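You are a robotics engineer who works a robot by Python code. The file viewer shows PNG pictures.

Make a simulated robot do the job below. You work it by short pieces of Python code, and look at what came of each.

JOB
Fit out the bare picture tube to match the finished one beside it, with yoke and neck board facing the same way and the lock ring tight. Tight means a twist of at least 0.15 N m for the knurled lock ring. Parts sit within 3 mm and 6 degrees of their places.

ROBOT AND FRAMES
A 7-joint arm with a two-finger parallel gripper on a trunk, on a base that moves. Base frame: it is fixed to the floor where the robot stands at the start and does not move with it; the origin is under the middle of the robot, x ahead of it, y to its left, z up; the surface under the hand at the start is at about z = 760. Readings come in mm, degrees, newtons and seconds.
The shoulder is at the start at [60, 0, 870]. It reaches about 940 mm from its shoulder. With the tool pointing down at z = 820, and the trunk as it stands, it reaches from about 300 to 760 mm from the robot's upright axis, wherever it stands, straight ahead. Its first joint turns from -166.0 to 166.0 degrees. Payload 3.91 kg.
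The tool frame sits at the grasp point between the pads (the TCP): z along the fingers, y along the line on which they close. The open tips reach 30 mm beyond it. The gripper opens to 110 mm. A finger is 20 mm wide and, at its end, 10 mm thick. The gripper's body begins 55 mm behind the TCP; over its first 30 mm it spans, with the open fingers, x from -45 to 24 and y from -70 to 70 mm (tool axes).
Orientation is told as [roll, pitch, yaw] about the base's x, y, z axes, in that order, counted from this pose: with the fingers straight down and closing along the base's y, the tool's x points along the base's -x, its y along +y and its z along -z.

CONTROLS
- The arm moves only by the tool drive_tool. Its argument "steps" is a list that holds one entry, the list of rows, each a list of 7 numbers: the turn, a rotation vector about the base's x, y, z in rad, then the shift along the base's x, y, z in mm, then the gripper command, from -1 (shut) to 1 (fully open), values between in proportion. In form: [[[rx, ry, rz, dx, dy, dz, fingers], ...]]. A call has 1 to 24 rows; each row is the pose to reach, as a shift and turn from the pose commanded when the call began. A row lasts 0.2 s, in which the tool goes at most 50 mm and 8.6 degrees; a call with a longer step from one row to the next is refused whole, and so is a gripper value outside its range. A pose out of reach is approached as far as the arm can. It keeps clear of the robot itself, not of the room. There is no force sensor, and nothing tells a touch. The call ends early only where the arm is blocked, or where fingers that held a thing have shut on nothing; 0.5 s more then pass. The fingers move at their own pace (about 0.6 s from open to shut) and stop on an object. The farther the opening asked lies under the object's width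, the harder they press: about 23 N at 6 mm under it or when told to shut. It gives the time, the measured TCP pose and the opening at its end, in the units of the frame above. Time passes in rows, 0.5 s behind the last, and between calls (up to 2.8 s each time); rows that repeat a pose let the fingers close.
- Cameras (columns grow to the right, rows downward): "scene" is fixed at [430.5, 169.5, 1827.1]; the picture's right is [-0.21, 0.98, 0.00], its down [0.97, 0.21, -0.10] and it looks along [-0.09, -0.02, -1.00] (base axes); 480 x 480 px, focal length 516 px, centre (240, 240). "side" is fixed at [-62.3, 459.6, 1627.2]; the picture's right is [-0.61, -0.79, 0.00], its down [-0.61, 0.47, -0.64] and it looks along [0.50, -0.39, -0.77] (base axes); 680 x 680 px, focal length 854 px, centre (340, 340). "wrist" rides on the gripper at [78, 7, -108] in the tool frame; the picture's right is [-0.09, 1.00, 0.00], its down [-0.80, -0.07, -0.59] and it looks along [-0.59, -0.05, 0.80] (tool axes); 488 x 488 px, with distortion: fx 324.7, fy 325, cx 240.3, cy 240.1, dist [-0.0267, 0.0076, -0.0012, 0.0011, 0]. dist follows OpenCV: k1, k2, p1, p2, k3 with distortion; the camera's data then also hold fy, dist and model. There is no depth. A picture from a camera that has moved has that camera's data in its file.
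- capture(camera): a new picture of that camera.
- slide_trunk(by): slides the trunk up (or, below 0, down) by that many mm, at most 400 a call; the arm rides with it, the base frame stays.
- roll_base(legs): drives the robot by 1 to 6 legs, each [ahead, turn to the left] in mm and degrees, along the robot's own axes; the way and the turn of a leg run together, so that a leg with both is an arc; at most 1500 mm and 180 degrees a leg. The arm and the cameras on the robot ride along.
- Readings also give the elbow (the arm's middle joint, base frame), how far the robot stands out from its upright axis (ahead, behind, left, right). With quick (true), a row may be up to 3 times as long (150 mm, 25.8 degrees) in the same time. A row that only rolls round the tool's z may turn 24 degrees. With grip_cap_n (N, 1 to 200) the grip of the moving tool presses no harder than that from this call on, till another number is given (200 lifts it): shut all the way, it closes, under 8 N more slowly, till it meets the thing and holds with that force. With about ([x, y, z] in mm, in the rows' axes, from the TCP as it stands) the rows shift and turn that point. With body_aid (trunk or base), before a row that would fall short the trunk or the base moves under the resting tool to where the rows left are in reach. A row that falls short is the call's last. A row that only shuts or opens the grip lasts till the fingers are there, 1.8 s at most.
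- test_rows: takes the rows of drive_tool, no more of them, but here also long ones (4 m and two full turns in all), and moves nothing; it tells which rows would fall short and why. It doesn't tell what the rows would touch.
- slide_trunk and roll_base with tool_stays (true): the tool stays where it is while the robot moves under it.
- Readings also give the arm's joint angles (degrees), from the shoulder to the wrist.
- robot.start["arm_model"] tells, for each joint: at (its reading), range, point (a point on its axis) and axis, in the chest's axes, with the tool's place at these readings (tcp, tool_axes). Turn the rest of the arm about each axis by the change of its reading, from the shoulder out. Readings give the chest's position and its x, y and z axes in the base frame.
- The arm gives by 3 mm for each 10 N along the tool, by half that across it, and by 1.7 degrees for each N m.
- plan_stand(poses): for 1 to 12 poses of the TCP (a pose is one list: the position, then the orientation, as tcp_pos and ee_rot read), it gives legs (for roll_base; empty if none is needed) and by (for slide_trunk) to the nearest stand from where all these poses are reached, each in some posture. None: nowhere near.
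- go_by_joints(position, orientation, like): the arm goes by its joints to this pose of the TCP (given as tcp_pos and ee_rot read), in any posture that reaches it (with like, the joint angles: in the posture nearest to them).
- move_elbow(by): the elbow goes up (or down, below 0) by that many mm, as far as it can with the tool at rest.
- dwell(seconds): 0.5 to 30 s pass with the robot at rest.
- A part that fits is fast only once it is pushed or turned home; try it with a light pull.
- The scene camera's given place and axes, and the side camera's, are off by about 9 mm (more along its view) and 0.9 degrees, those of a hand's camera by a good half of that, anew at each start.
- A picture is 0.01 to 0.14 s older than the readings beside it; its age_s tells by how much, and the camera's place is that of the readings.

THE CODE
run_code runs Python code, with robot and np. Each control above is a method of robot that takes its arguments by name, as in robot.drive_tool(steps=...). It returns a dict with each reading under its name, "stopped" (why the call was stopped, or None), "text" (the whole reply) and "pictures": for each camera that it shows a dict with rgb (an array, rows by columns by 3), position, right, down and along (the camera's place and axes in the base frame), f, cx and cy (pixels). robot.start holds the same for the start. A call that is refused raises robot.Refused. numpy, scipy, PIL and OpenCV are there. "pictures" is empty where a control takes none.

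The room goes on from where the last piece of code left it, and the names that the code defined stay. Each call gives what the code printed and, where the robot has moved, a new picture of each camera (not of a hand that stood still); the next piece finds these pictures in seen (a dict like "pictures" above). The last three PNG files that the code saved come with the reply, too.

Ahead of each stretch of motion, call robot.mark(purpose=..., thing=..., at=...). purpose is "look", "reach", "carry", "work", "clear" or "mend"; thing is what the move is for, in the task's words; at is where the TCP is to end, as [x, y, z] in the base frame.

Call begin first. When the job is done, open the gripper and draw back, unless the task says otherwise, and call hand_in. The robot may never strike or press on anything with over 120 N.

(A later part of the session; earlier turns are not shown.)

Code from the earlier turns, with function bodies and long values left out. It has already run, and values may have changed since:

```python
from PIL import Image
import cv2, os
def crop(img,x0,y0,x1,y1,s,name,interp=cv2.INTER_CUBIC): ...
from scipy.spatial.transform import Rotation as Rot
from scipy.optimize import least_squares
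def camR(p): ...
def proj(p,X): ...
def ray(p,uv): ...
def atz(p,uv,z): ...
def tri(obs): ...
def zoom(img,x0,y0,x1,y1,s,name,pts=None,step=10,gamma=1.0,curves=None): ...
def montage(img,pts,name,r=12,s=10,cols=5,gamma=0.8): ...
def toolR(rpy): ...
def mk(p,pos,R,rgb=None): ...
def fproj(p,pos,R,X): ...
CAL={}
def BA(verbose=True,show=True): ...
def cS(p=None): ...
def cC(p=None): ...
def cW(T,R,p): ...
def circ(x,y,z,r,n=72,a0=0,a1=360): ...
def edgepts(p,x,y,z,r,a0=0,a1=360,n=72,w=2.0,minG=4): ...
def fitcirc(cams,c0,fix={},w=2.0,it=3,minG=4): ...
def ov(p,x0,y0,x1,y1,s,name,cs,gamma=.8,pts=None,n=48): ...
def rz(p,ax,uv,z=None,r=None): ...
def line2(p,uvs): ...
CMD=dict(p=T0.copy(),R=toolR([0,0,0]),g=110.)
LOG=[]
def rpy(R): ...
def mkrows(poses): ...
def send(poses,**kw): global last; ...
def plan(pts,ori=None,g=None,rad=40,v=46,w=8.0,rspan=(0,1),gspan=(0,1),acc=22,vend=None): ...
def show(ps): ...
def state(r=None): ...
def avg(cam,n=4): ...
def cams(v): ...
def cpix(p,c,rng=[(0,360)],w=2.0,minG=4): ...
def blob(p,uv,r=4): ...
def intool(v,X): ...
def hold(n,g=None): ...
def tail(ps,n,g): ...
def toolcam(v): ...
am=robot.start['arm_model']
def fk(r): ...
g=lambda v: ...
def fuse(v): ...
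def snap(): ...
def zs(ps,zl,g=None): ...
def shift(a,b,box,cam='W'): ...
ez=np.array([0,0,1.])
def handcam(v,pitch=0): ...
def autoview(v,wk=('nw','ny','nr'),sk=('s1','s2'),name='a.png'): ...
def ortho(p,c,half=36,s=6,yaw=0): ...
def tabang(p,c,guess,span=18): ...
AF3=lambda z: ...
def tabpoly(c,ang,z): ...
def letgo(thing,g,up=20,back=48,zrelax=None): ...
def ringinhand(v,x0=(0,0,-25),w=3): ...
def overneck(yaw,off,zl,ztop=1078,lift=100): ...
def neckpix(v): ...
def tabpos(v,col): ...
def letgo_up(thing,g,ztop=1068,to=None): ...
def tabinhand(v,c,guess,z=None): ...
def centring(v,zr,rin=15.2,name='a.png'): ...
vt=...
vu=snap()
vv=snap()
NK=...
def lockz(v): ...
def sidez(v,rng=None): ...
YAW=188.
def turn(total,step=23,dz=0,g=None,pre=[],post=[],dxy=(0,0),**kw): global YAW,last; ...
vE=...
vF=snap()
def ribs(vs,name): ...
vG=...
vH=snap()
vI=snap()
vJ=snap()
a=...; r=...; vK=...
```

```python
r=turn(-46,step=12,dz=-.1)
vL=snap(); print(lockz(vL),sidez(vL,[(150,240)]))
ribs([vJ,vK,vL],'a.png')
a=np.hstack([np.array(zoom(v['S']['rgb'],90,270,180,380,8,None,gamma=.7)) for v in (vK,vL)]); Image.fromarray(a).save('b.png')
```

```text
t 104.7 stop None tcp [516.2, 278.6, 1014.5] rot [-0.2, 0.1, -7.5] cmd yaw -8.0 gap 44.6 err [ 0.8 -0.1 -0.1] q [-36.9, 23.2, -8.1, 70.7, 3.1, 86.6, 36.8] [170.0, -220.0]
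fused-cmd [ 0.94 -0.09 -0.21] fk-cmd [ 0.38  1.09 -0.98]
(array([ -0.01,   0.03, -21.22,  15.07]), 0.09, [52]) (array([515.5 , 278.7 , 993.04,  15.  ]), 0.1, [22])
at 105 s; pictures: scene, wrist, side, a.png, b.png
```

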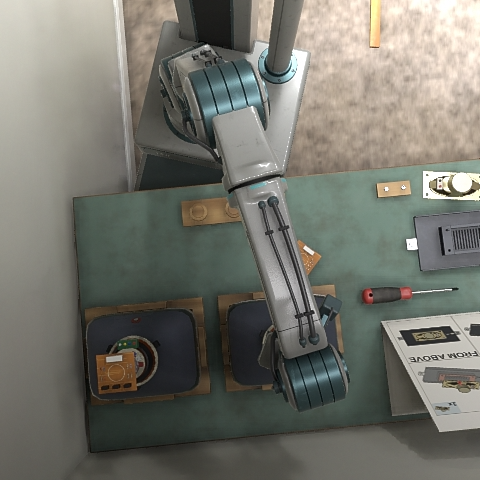

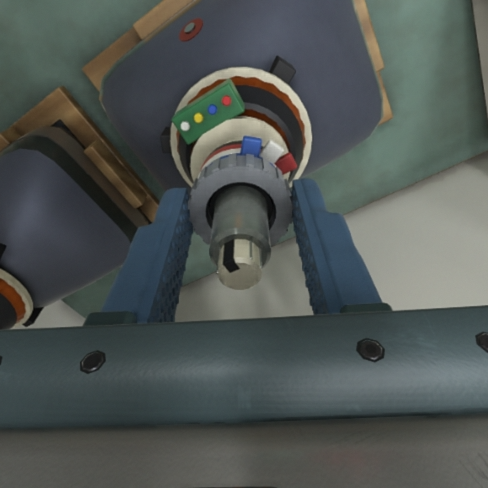

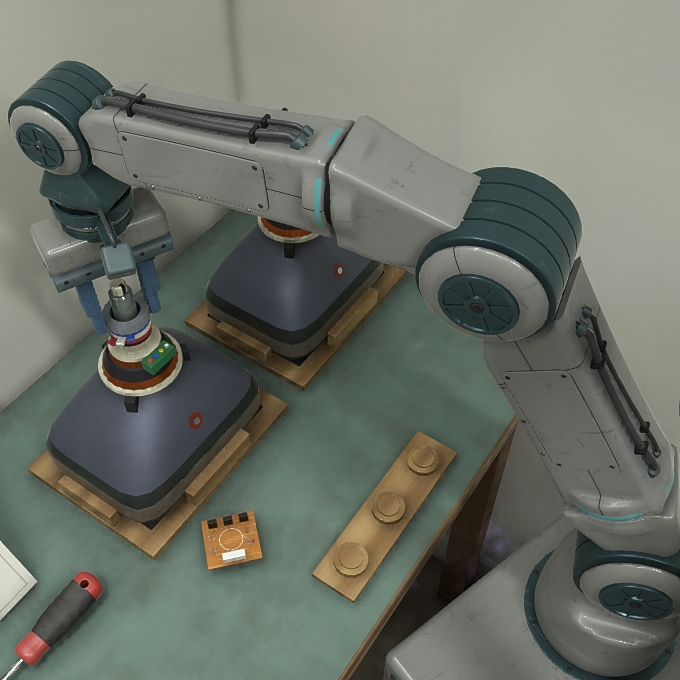

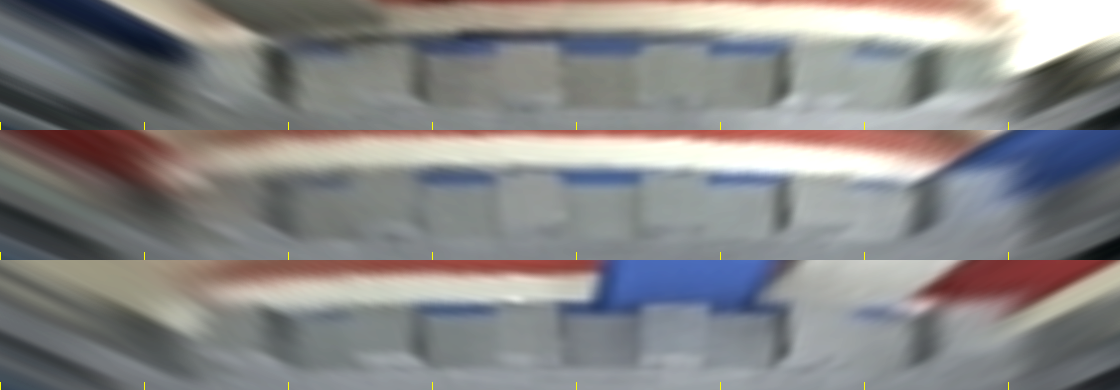

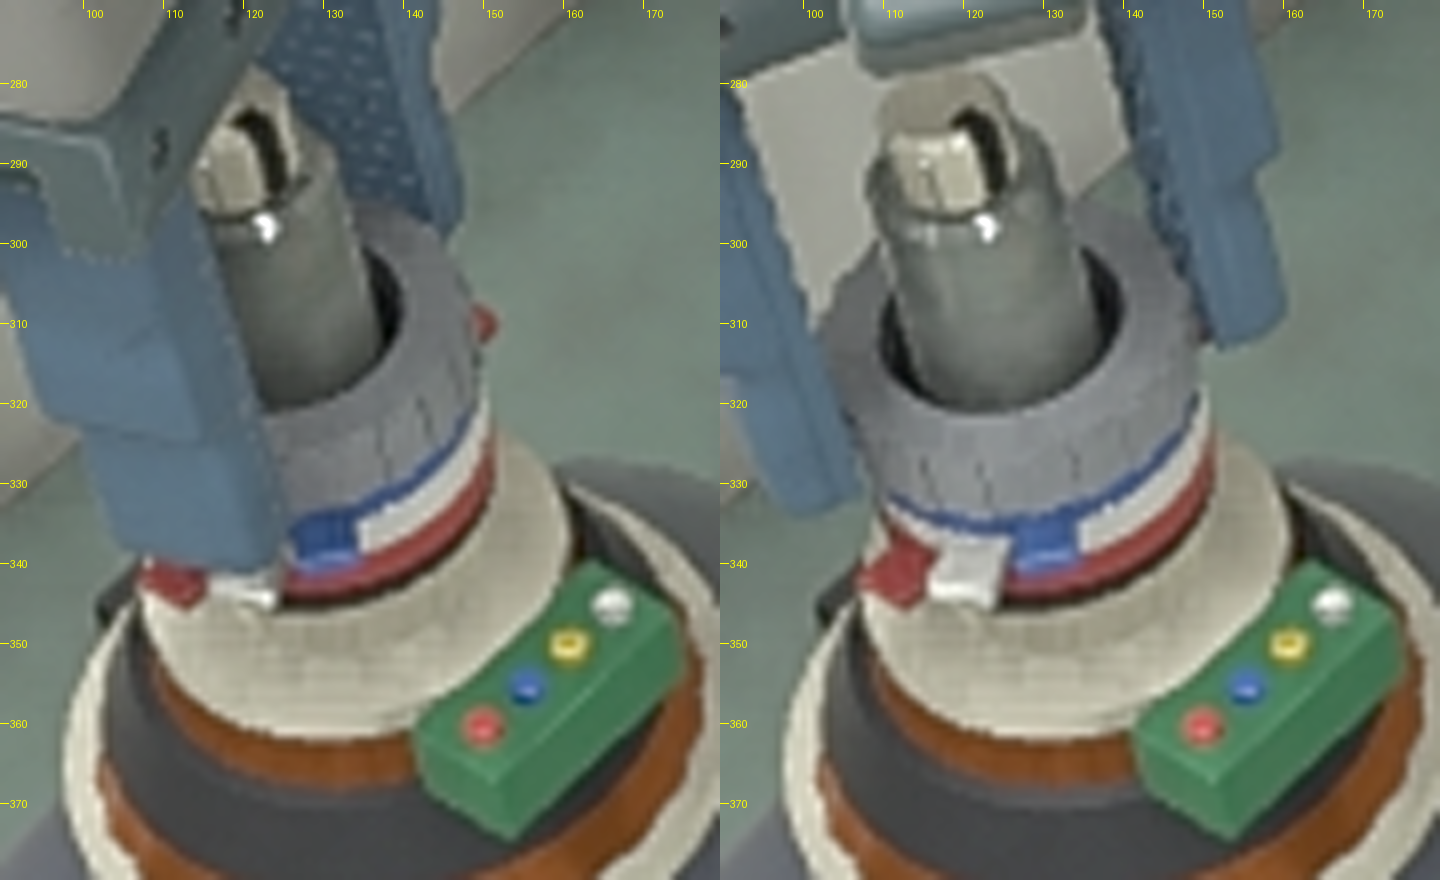

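```python
def relpose(va,vb,pts,rad=9,verbose=False):
    """pose of view b relative to view a from patches on level planes; pts = [(u,v,z)] in view a"""
    wa=cW(va['T'],va['cmd']['R'],va['W']); Tb,Rb=vb['T'].copy(),vb['cmd']['R']
    for it in range(2):
        wb=cW(Tb,Rb,vb['W']); obs=[]
        for u,v,z in pts:
            X=atz(wa,(u,v),z); mmpp=np.linalg.norm(X-wa['position'])/325; half=rad*mmpp; s=2/mmpp
            q=proj(wb,X)[0]
            if not(10<q[0]<478 and 10<q[1]<295): continue
            A,B=[cv2.GaussianBlur(ortho(w,X,half,s).astype(np.float32).mean(2),(0,0),1.5) for w in (wa,wb)]
            try: cc,M=cv2.findTransformECC(A,B,np.eye(2,3,dtype=np.float32),cv2.MOTION_TRANSLATION,(3,100,1e-6),None,1)
            except cv2.error: continue
            if cc>.9: obs.append((X,proj(wb,X+[M[1,2]/s,M[0,2]/s,0])[0]))
        X=np.array([o[0] for o in obs]); U=np.array([o[1] for o in obs])
        def res(x):
            return (proj(cW(Tb+x[:3],Rot.from_rotvec(np.radians(x[3:])).as_matrix()@Rb,vb['W']),X)-U).ravel()
        s=least_squares(res,np.zeros(6),loss='soft_l1',f_scale=.15); Tb=Tb+s.x[:3]; Rb=Rot.from_rotvec(np.radians(s.x[3:])).as_matrix()@Rb
    sd=np.sqrt(np.diag(np.linalg.inv(s.jac.T@s.jac)))*np.median(np.abs(s.fun))*1.8
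    return np.degrees(Rot.from_matrix(Rb@vb['cmd']['R'].T).as_rotvec()),Tb-vb['T'],sd[3:],len(obs)
wu=cams(vu)[2]
pts=[(*proj(wu,CAL['X'][k])[0],CAL['X'][k][2]) for k in ('nw','ny','nr','an_b','b_nr','f_nl','b_fl')]+[(274,59,909),(293,69,909),(383,72,790),(380,52,790),(155,223,769),(163,135,909),(75,308,757)]
for v in (vt,vv,vL): print(rpy(v['cmd']['R'])[2],rpy(v['Rr'])[2],relpose(vu,v,pts))
montage(vu['W']['rgb'],{str(i):p[:2] for i,p in enumerate(pts)},'a.png',r=10,s=7,cols=7)
def fkyaw(r):
    T=np.eye(3)
    for q,q0,ax in zip(r['joint angles'],am['at'],am['axis']):
        T=T@Rot.from_rotvec(np.array(ax)/np.linalg.norm(ax)*np.radians(q-q0)).as_matrix()
    return rpy(T@np.diag([-1.,1,-1]))[2]
for c,r in LOG[-18:]: y=rpy(c['R'])[2]; print(round(y,1),round((r['ee_rot'][2]-y+180)%360-180,2),round((fkyaw(r)-y+180)%360-180,2))
```

```text
-7.999999999999579 -7.9 (array([ 0.05,  0.14, -0.05]), array([ 0.19, -0.45,  0.19]), array([0.05, 0.07, 0.05]), 10)
-7.999999999999579 -7.9 (array([ 0.07, -0.11,  0.03]), array([ 0.03, -0.75,  0.76]), array([0.04, 0.06, 0.06]), 9)
-8.0 -7.500000000000001 (array([-0.05,  0.07,  0.4 ]), array([-0.94, -0.11, -0.28]), array([0.03, 0.03, 0.03]), 11)
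-44.0 -0.2 -0.24
12.0 0.1 0.19
12.0 0.1 0.09
-32.9 -0.0 0.03
-32.9 -0.0 0.06
-32.9 -0.0 0.09
-32.9 -0.0 0.08
12.0 -0.1 0.05
12.0 -0.1 -0.03
-8.0 0.1 0.06
-8.0 0.1 0.06
-8.0 0.1 0.12
-8.0 0.1 0.13
80.0 0.3 0.38
80.0 0.2 0.2
-172.0 -0.2 -0.29
-172.0 -0.3 -0.24
-172.0 -0.4 -0.3
at 105 s; pictures: a.png
```

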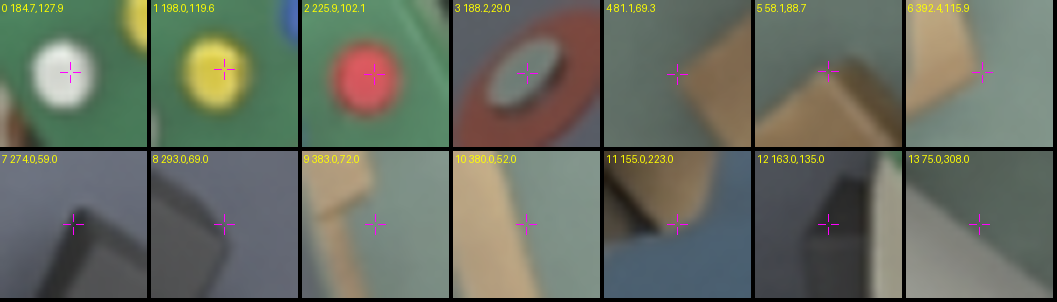

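```python
r=turn(-12,step=6,dz=0)
vM=snap(); print(lockz(vM),sidez(vM,[(150,240)]),fkyaw(r)-YAW)
ribs([vK,vL,vM],'a.png')
a=np.hstack([np.array(zoom(v['S']['rgb'],90,270,180,380,8,None,gamma=.7)) for v in (vL,vM)]); Image.fromarray(a).save('b.png')
```

```text
t 105.9 stop None tcp [515.9, 279.7, 1014.5] rot [-0.3, 0.2, -19.9] cmd yaw -20.0 gap 44.6 err [ 0.5  1.  -0.1] q [-38.2, 23.2, -10.1, 70.7, 3.9, 86.7, 48.6] [130.0, -230.0]
fused-cmd [ 0.56  1.08 -0.62] fk-cmd [ 0.09  0.82 -0.21]
(array([  0.56,   0.03, -21.42,  15.07]), 0.03, [52]) (array([515.5 , 278.7 , 993.02,  15.  ]), 0.01, [22]) 0.0648983365434539
at 106 s; pictures: scene, wrist, side, a.png, b.png
```

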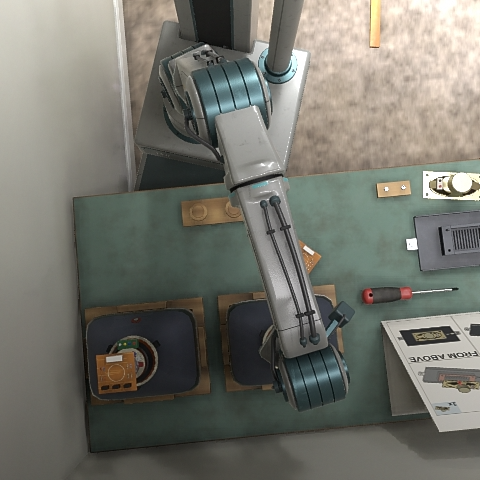

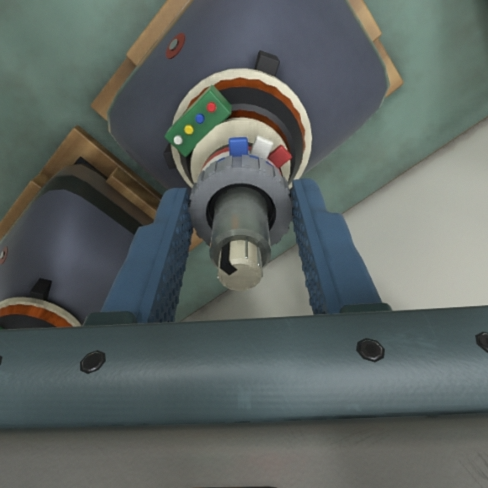

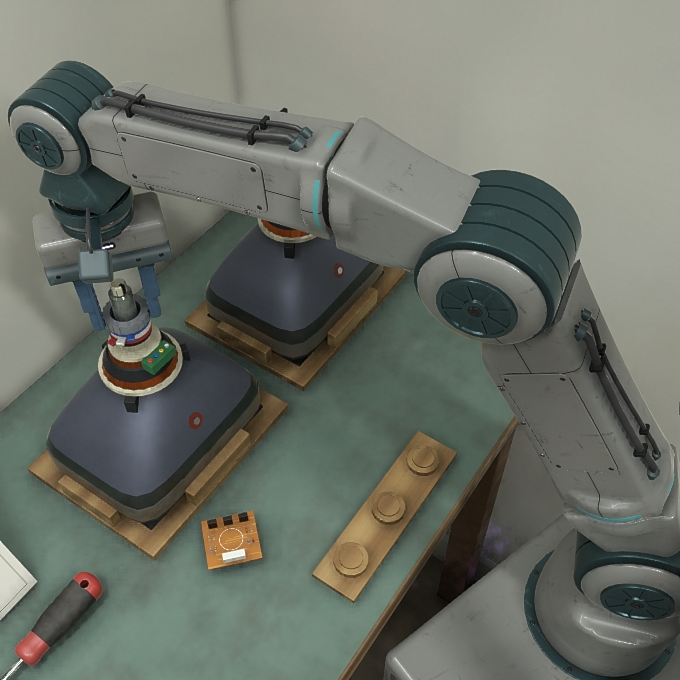

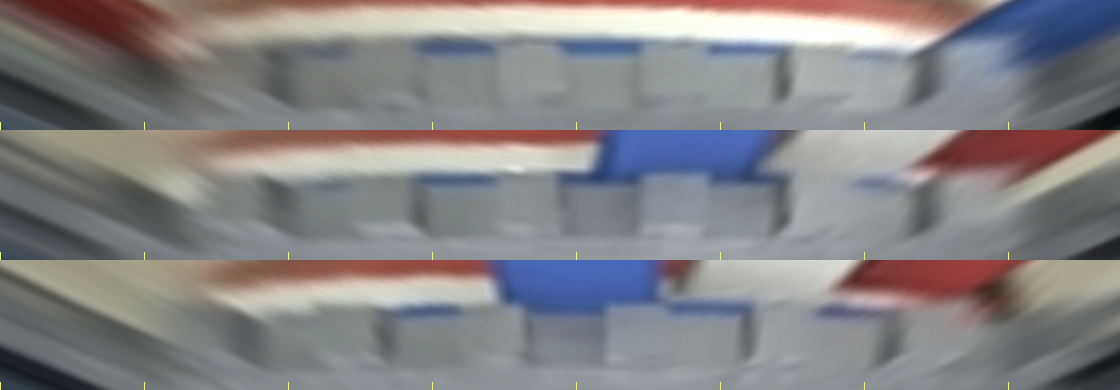

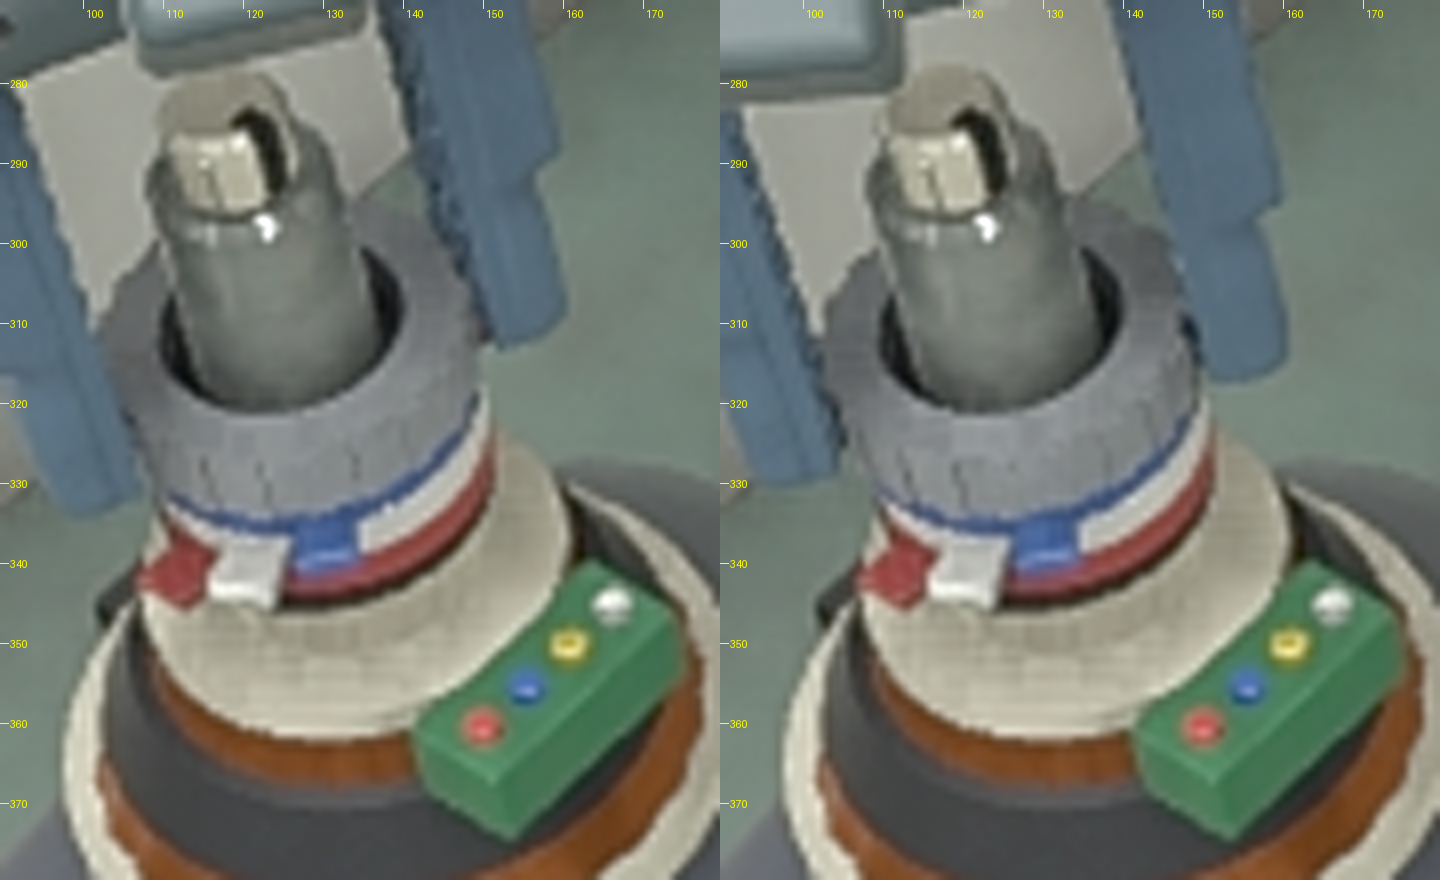

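```python
r=turn(-10,step=5,dz=0,pre=[0],grip_cap_n=16)
vN=snap(); print(lockz(vN),sidez(vN,[(150,240)]),fkyaw(r)-YAW)
ribs([vL,vM,vN],'a.png')
a=np.hstack([np.array(zoom(v['S']['rgb'],90,270,180,380,8,None,gamma=.7)) for v in (vM,vN)]); Image.fromarray(a).save('b.png')
```

```text
t 106.9 stop None tcp [515.9, 279.8, 1014.8] rot [-0.2, -0.1, -29.6] cmd yaw -30.0 gap 44.2 err [0.5 1.1 0.2] q [-39.3, 23.2, -11.6, 70.8, 4.4, 86.5, 57.9] [120.0, -240.0]
fused-cmd [-0.18  1.03  0.23] fk-cmd [ 0.02  1.49 -0.13]
(array([  0.49,   0.07, -21.58,  15.07]), 0.09, [52]) (array([515.5 , 278.7 , 993.03,  15.  ]), 0.11, [22]) 0.4481829042624952
at 107 s; pictures: scene, wrist, side, a.png, b.png
```

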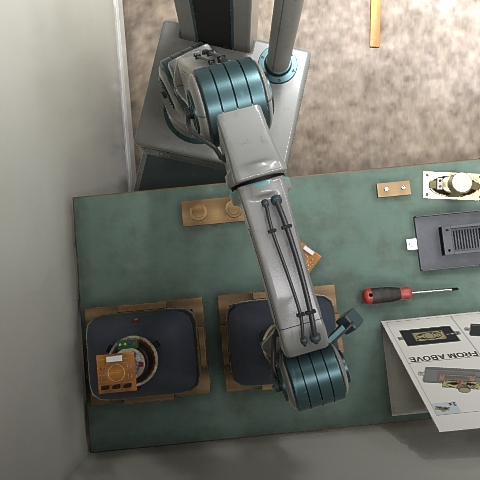

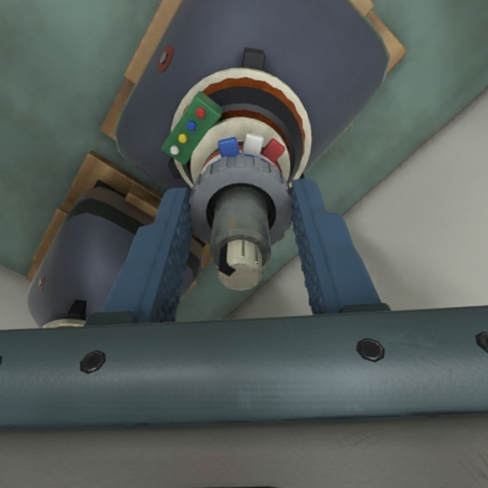

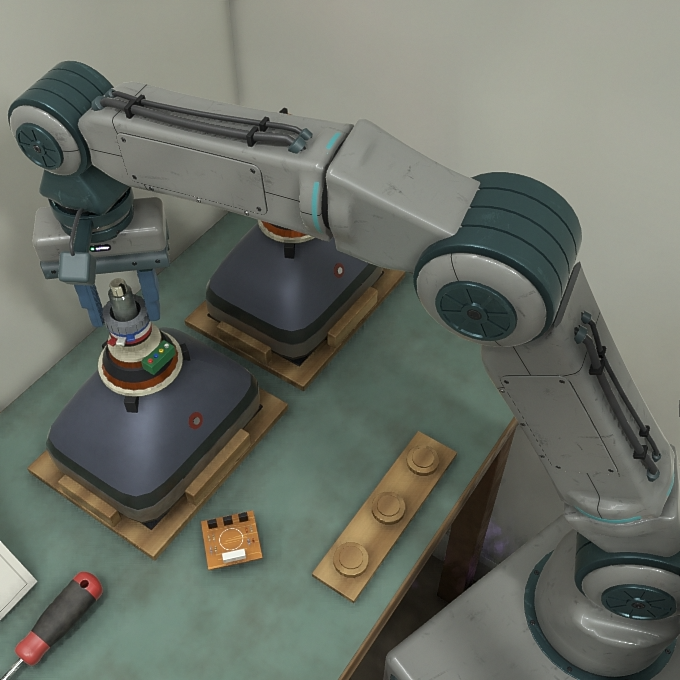

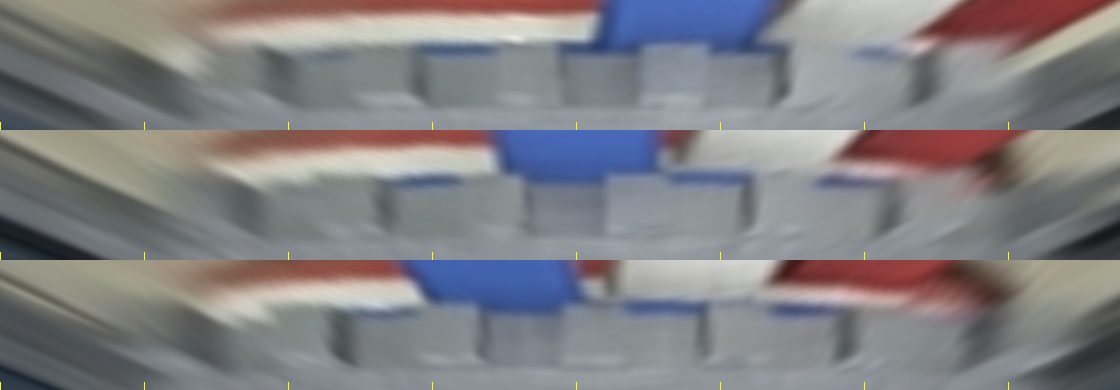

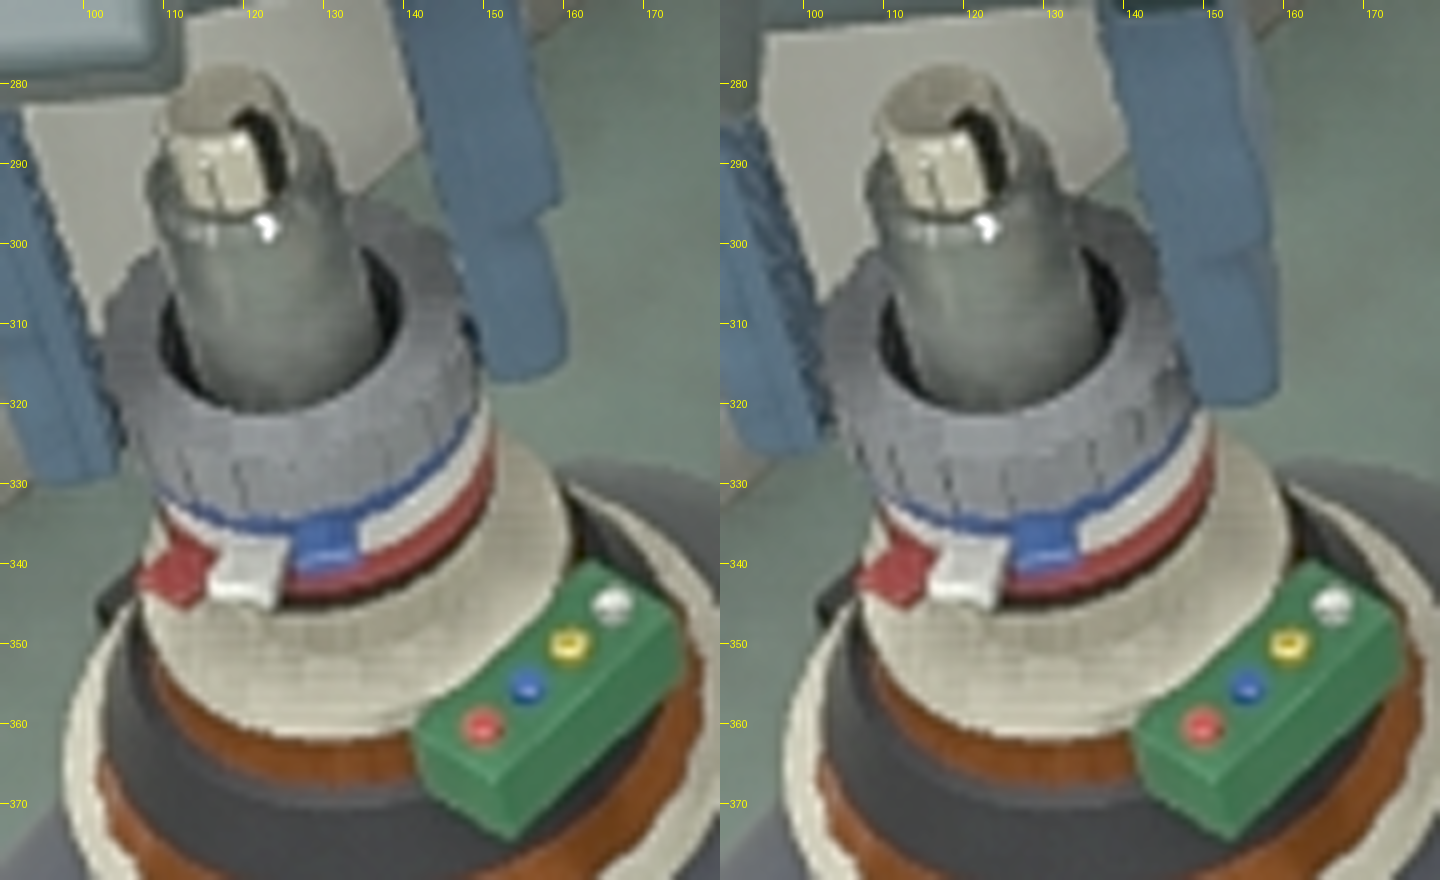

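```python
vN['W']=avg('wrist',10)
robot.mark(purpose='clear',thing='lock ring',at=[*CMD['p'][:2],1068])
r=send(hold(1,72)); vO=snap(); vO['W']=avg('wrist',10); print(fkyaw(r)-YAW)
wN=cams(vN)[2]
pts=[(*proj(wN,CAL['X'][k])[0],CAL['X'][k][2]) for k in ('nw','ny','nr','an_b','b_nr','f_nl','b_fl')]+[(245,48,909),(264,50,909),(380,17,790),(29,277,769),(229,141,980),(277,142,969)]
print(relpose(vN,vO,pts))
print(shift(vN,vO,(105,318,148,346),'S'))
```

```text
t 108.1 stop None tcp [515.5, 277.5, 1014.6] rot [-0.2, 0.0, -30.1] gap 72.0 err [ 0.1 -1.2  0. ] [-0.2  0.  -0.1] q [-39.3, 23.2, -11.7, 70.9, 4.4, 86.5, 58.3]
fused-cmd [-0.21 -0.9  -0.59] fk-cmd [ 0.13  0.64 -0.69]
-0.05154010788806218
(array([ 0.  ,  0.1 , -0.58]), array([0.52, 1.32, 0.37]), array([0.01, 0.02, 0.01]), 10)
(array([ 0.07, -0.01], dtype=float32), 0.992)
at 108 s; pictures: scene, wrist, side
```

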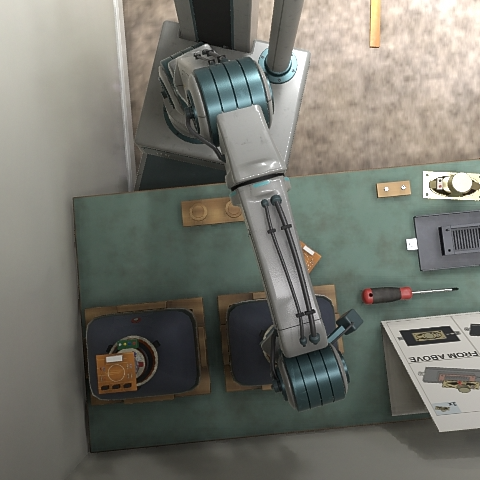

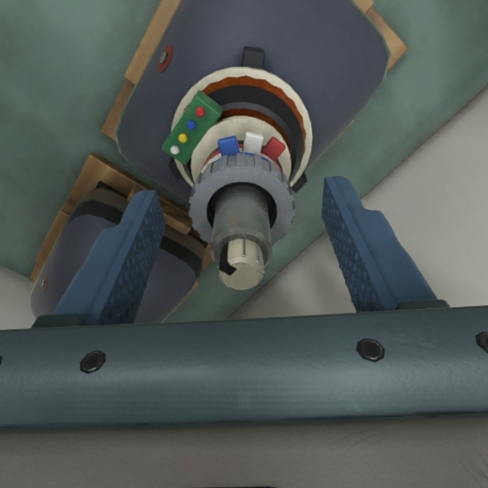

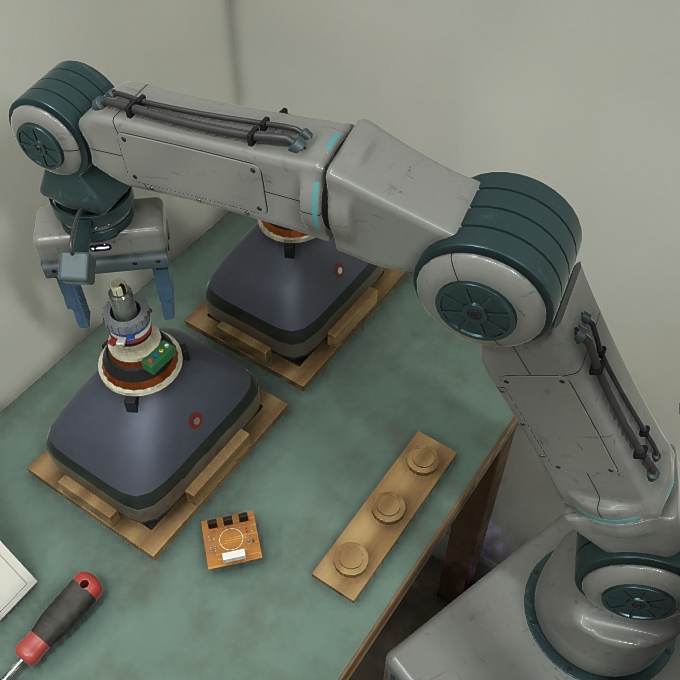

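```python
p0=CMD['p']; r=send(plan([[p0[0],p0[1],1068]],g=76,acc=20,vend=30))
B=np.array([CAL['X'][f'bc{i}'] for i in (1,2,3,4)]); c=B.mean(0); d=B[0]+B[1]-B[2]-B[3]; yb=np.degrees(np.arctan2(d[1],d[0])); print(B,c,yb)
tg=c+[0,0,22]
robot.mark(purpose='reach',thing='neck board',at=tg.tolist())
p0=CMD['p']; d=tg-p0; d[2]=0; d/=np.linalg.norm(d)
ps=plan([p0+80*d+6*ez,tg+140*ez,tg+28*ez],yb,76,rad=[45,65],rspan=(0,.8),vend=14)
r=send(ps); vP=snap()
zoom(vP['W']['rgb'],160,105,320,245,8,'a.png',gamma=.8)
```

```text
t 109.2 stop None tcp [515.1, 279.2, 1069.0] rot [-0.2, 0.0, -30.1] gap 75.0 err [-0.3  0.5  1. ] [-0.2  0.  -0.1] q [-38.5, 24.4, -11.5, 60.1, 4.6, 96.1, 58.6]
[[387.26 302.14 775.01]
 [363.42 249.71 775.01]
 [310.53 272.99 774.96]
 [334.65 325.85 774.98]] [348.97 287.67 774.99] -24.007221146580523
t 111.5 stop None tcp [347.3, 286.9, 823.9] rot [-0.2, -0.1, -24.4] gap 75.0 err [-1.67 -0.77 -1.09] [-0.2  -0.1  -0.39] q [-52.0, 12.7, -7.9, 118.9, 2.1, 48.5, 67.2]
fused-cmd [-1.39 -0.73 -1.21] fk-cmd [-2.41 -1.   -0.5 ]
at 112 s; pictures: scene, wrist, side, a.png
```

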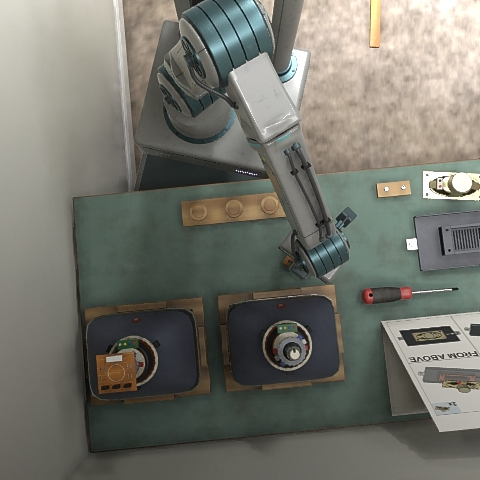

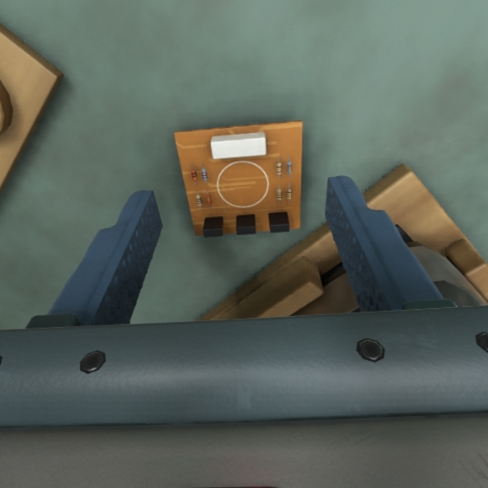

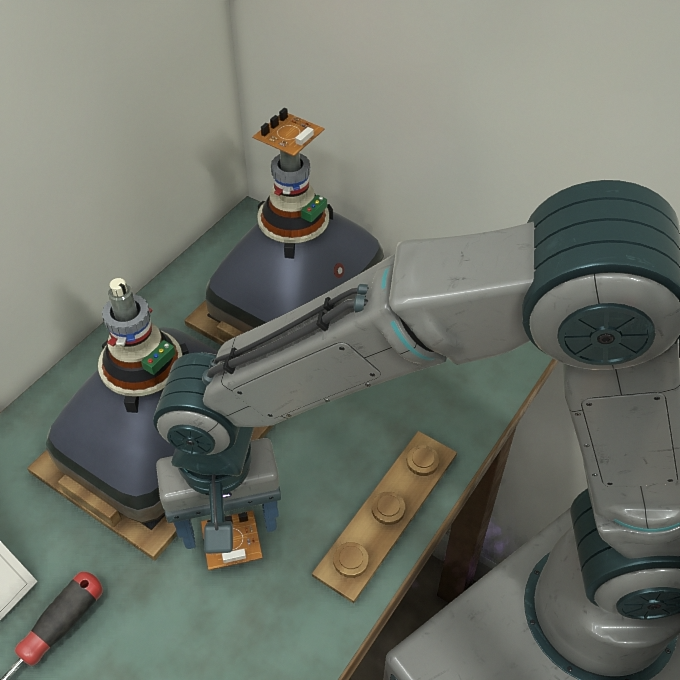

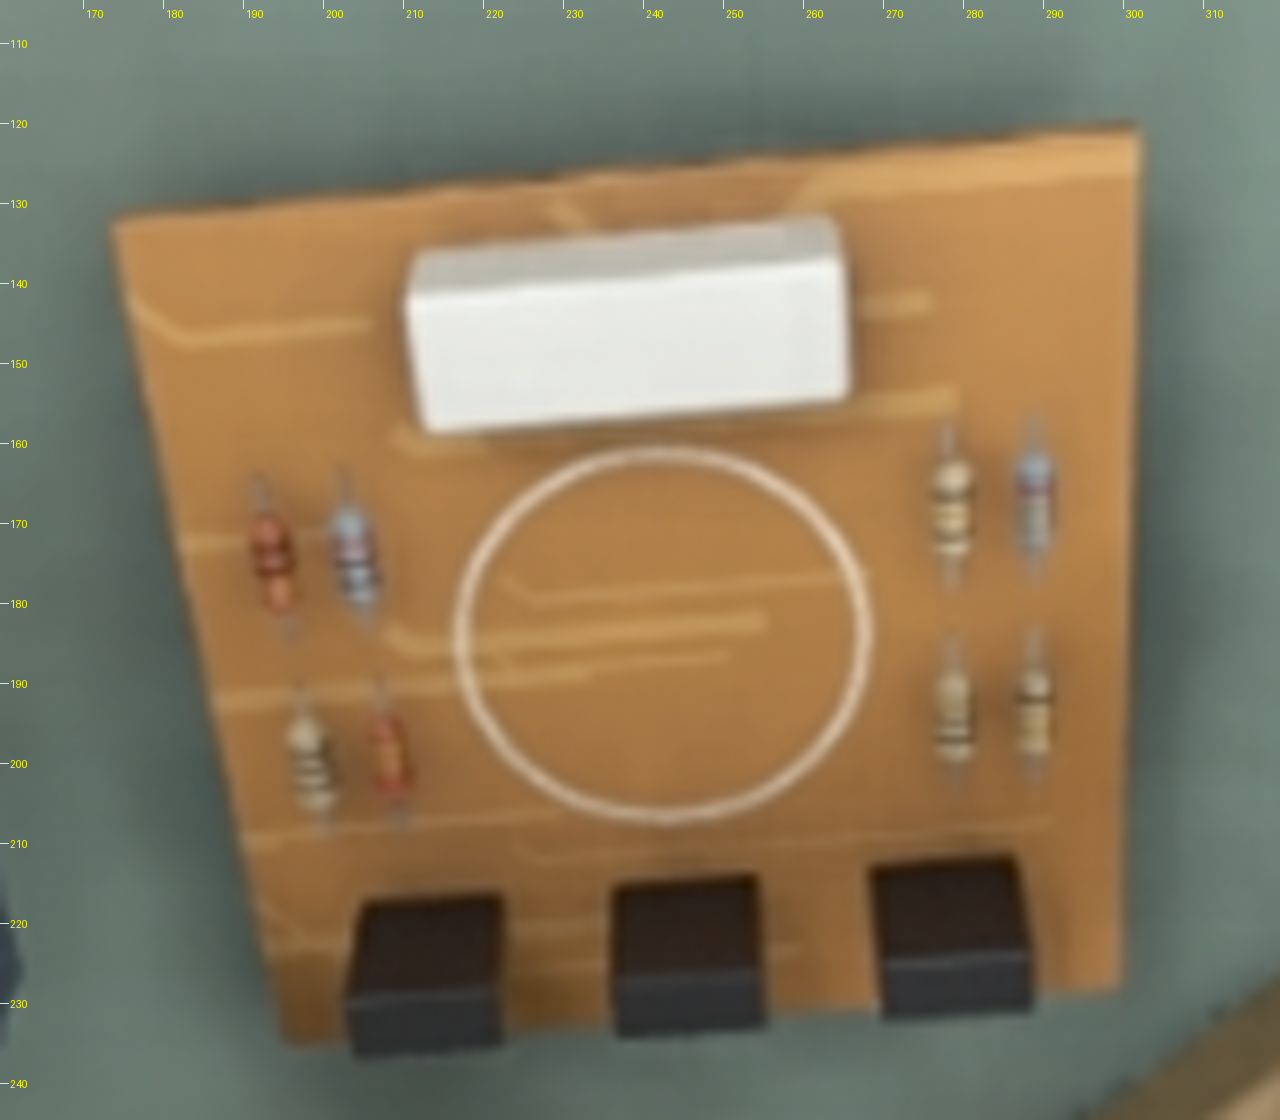

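```python
cor=[(299.7,228.2),(194.7,235.5),(173.5,132),(302.3,121.2)]
def boardfit(h,cor,L=None,z0=-48.8):
    q=np.array([[1,1],[1,-1],[-1,-1],[-1,1]])*.5
    def res(x):
        t=np.radians(x[3]); M=np.array([[np.cos(t),-np.sin(t)],[np.sin(t),np.cos(t)]])
        X=np.c_[q*x[4]@M.T+x[:2],np.full(4,x[2])]
        return np.r_[(proj(h,X)-cor).ravel(),100*(x[4]-L) if L else 100*(x[2]-z0)]
    s=least_squares(res,[0,0,z0,0,57.6]); return s.x,s.fun.round(1)
x,e=boardfit(handcam(vP),cor); print(x,e,boardfit(handcam(vP),cor,58))
t=np.radians(rpy(CMD['R'])[2]); dxy=np.array([x[0]*np.cos(t)-x[1]*np.sin(t),x[0]*np.sin(t)+x[1]*np.cos(t)]); print(dxy)
if np.hypot(*dxy)<4 and abs(x[3])<3:
    p=CMD['p']+[*(dxy*.7),-28]
    r=send(tail(plan([p],np.degrees(t)+x[3]*.7,g=68,acc=14,vend=9),1,0),grip_cap_n=22); vQ=snap()
    zoom(vQ['W']['rgb'],150,120,330,290,7,'a.png',gamma=.8)
```

```text
[  0.44   0.91 -48.8    0.1   57.76] [-0.3  0.2  0.2 -0.1 -0.   0.1  0.1 -0.2 -0. ] (array([  0.75,   0.88, -49.4 ,   0.1 ,  58.  ]), array([-0.3,  0.2,  0.2, -0.1, -0. ,  0.1,  0.1, -0.2, -0. ]))
[0.77 0.65]
t 113.3 stop None tcp [349.2, 287.5, 797.6] rot [-0.2, -0.1, -23.9] gap 57.3 err [-0.31 -0.62  0.61] [-0.2  -0.1   0.04] q [-51.6, 15.6, -7.6, 120.3, 2.6, 44.4, 66.2]
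fused-cmd [ 0.04 -0.03  0.09] fk-cmd [-1.69 -0.74  0.01]
at 113 s; pictures: scene, wrist, side, a.png
```

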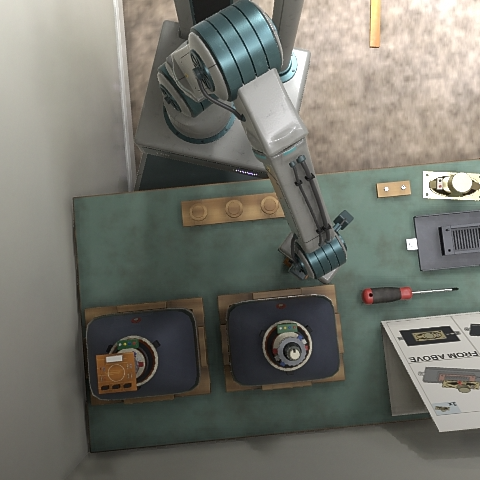

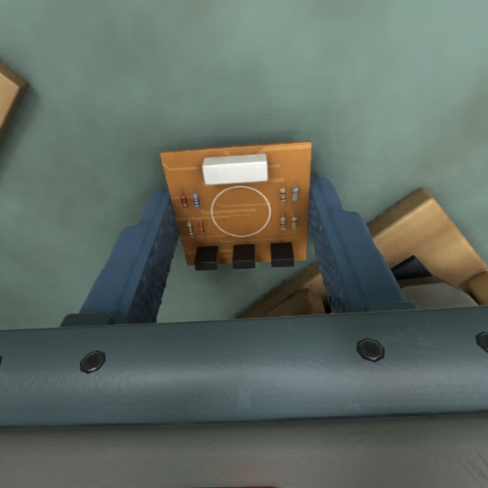

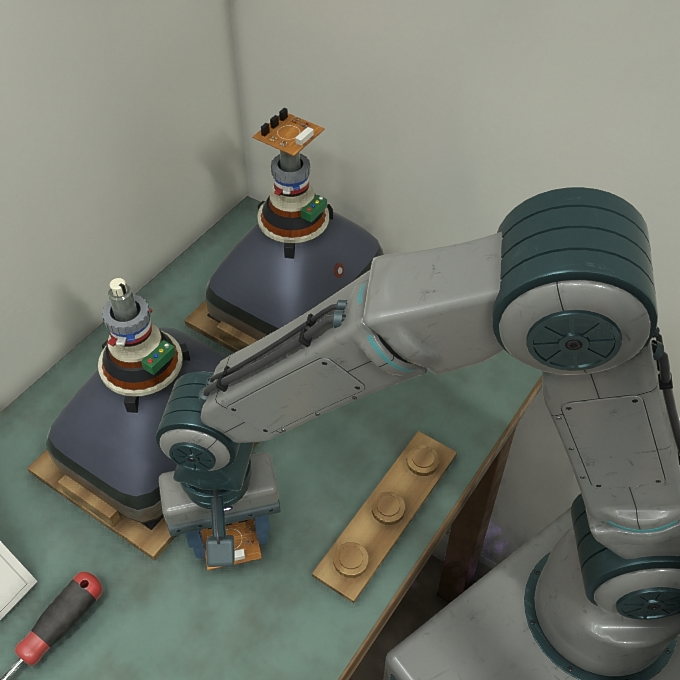

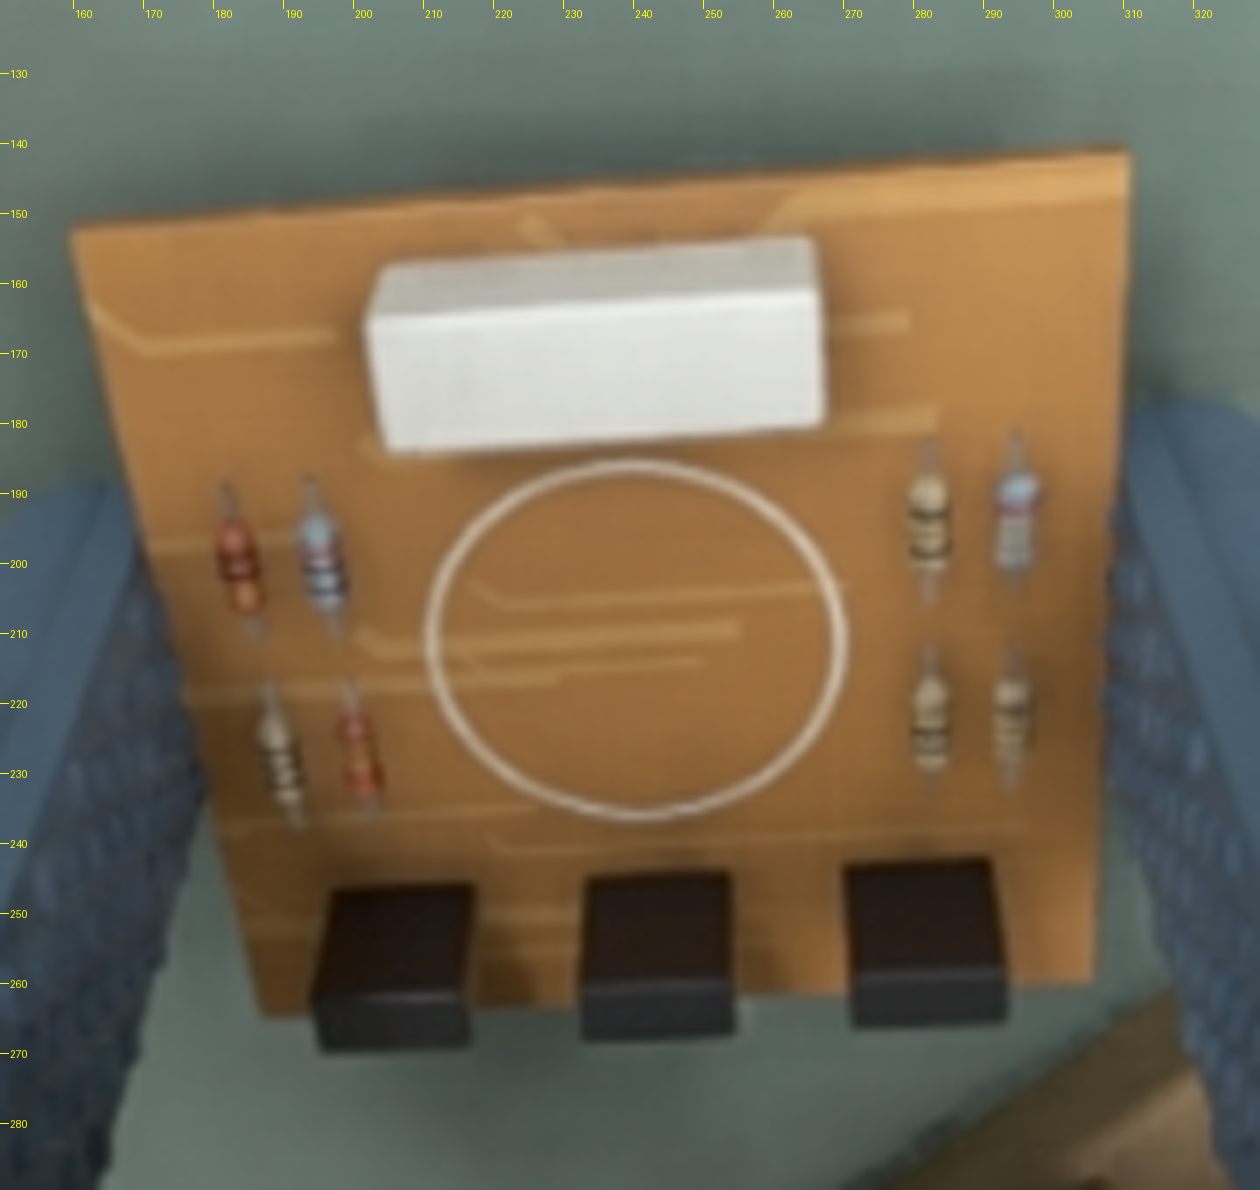

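```python
cor=[(306,259.7),(186.5,265.2),(159.5,152.6),(311.2,141.4)]
xb,e=boardfit(handcam(vQ),cor,58,-22); print(xb,e)
NK0=NK.copy(); NK=np.array([515.5,278.7,1031])
ps,tgt=overneck(17.85-xb[3],xb[0],[1084,1078],ztop=1092); NK=NK0
robot.mark(purpose='carry',thing='neck board',at=[tgt[0],tgt[1],1059])
r=send(ps); vR=snap()
zoom(vR['W']['rgb'],150,50,330,290,5,'b.png',gamma=.8); zoom(vR['S']['rgb'],60,220,180,380,7,'c.png',gamma=.7)
```

```text
[ -0.03   0.15 -22.69  -0.26  58.  ] [-0.6 -0.5 -0.1  0.7  0.2  0.1  0.3 -0.3 -0. ]
t 116.6 stop None tcp [515.5, 279.5, 1077.8] rot [0.0, -0.1, 17.9] gap 57.3 err [-0.03  0.79 -0.2 ] [ 0.   -0.1  -0.21] q [-37.1, 24.6, -9.3, 58.2, 3.8, 97.3, 11.1]
fused-cmd [-0.    0.73 -0.23] fk-cmd [-2.2   0.48 -0.2 ]
at 117 s; pictures: scene, wrist, side, b.png, c.png
```

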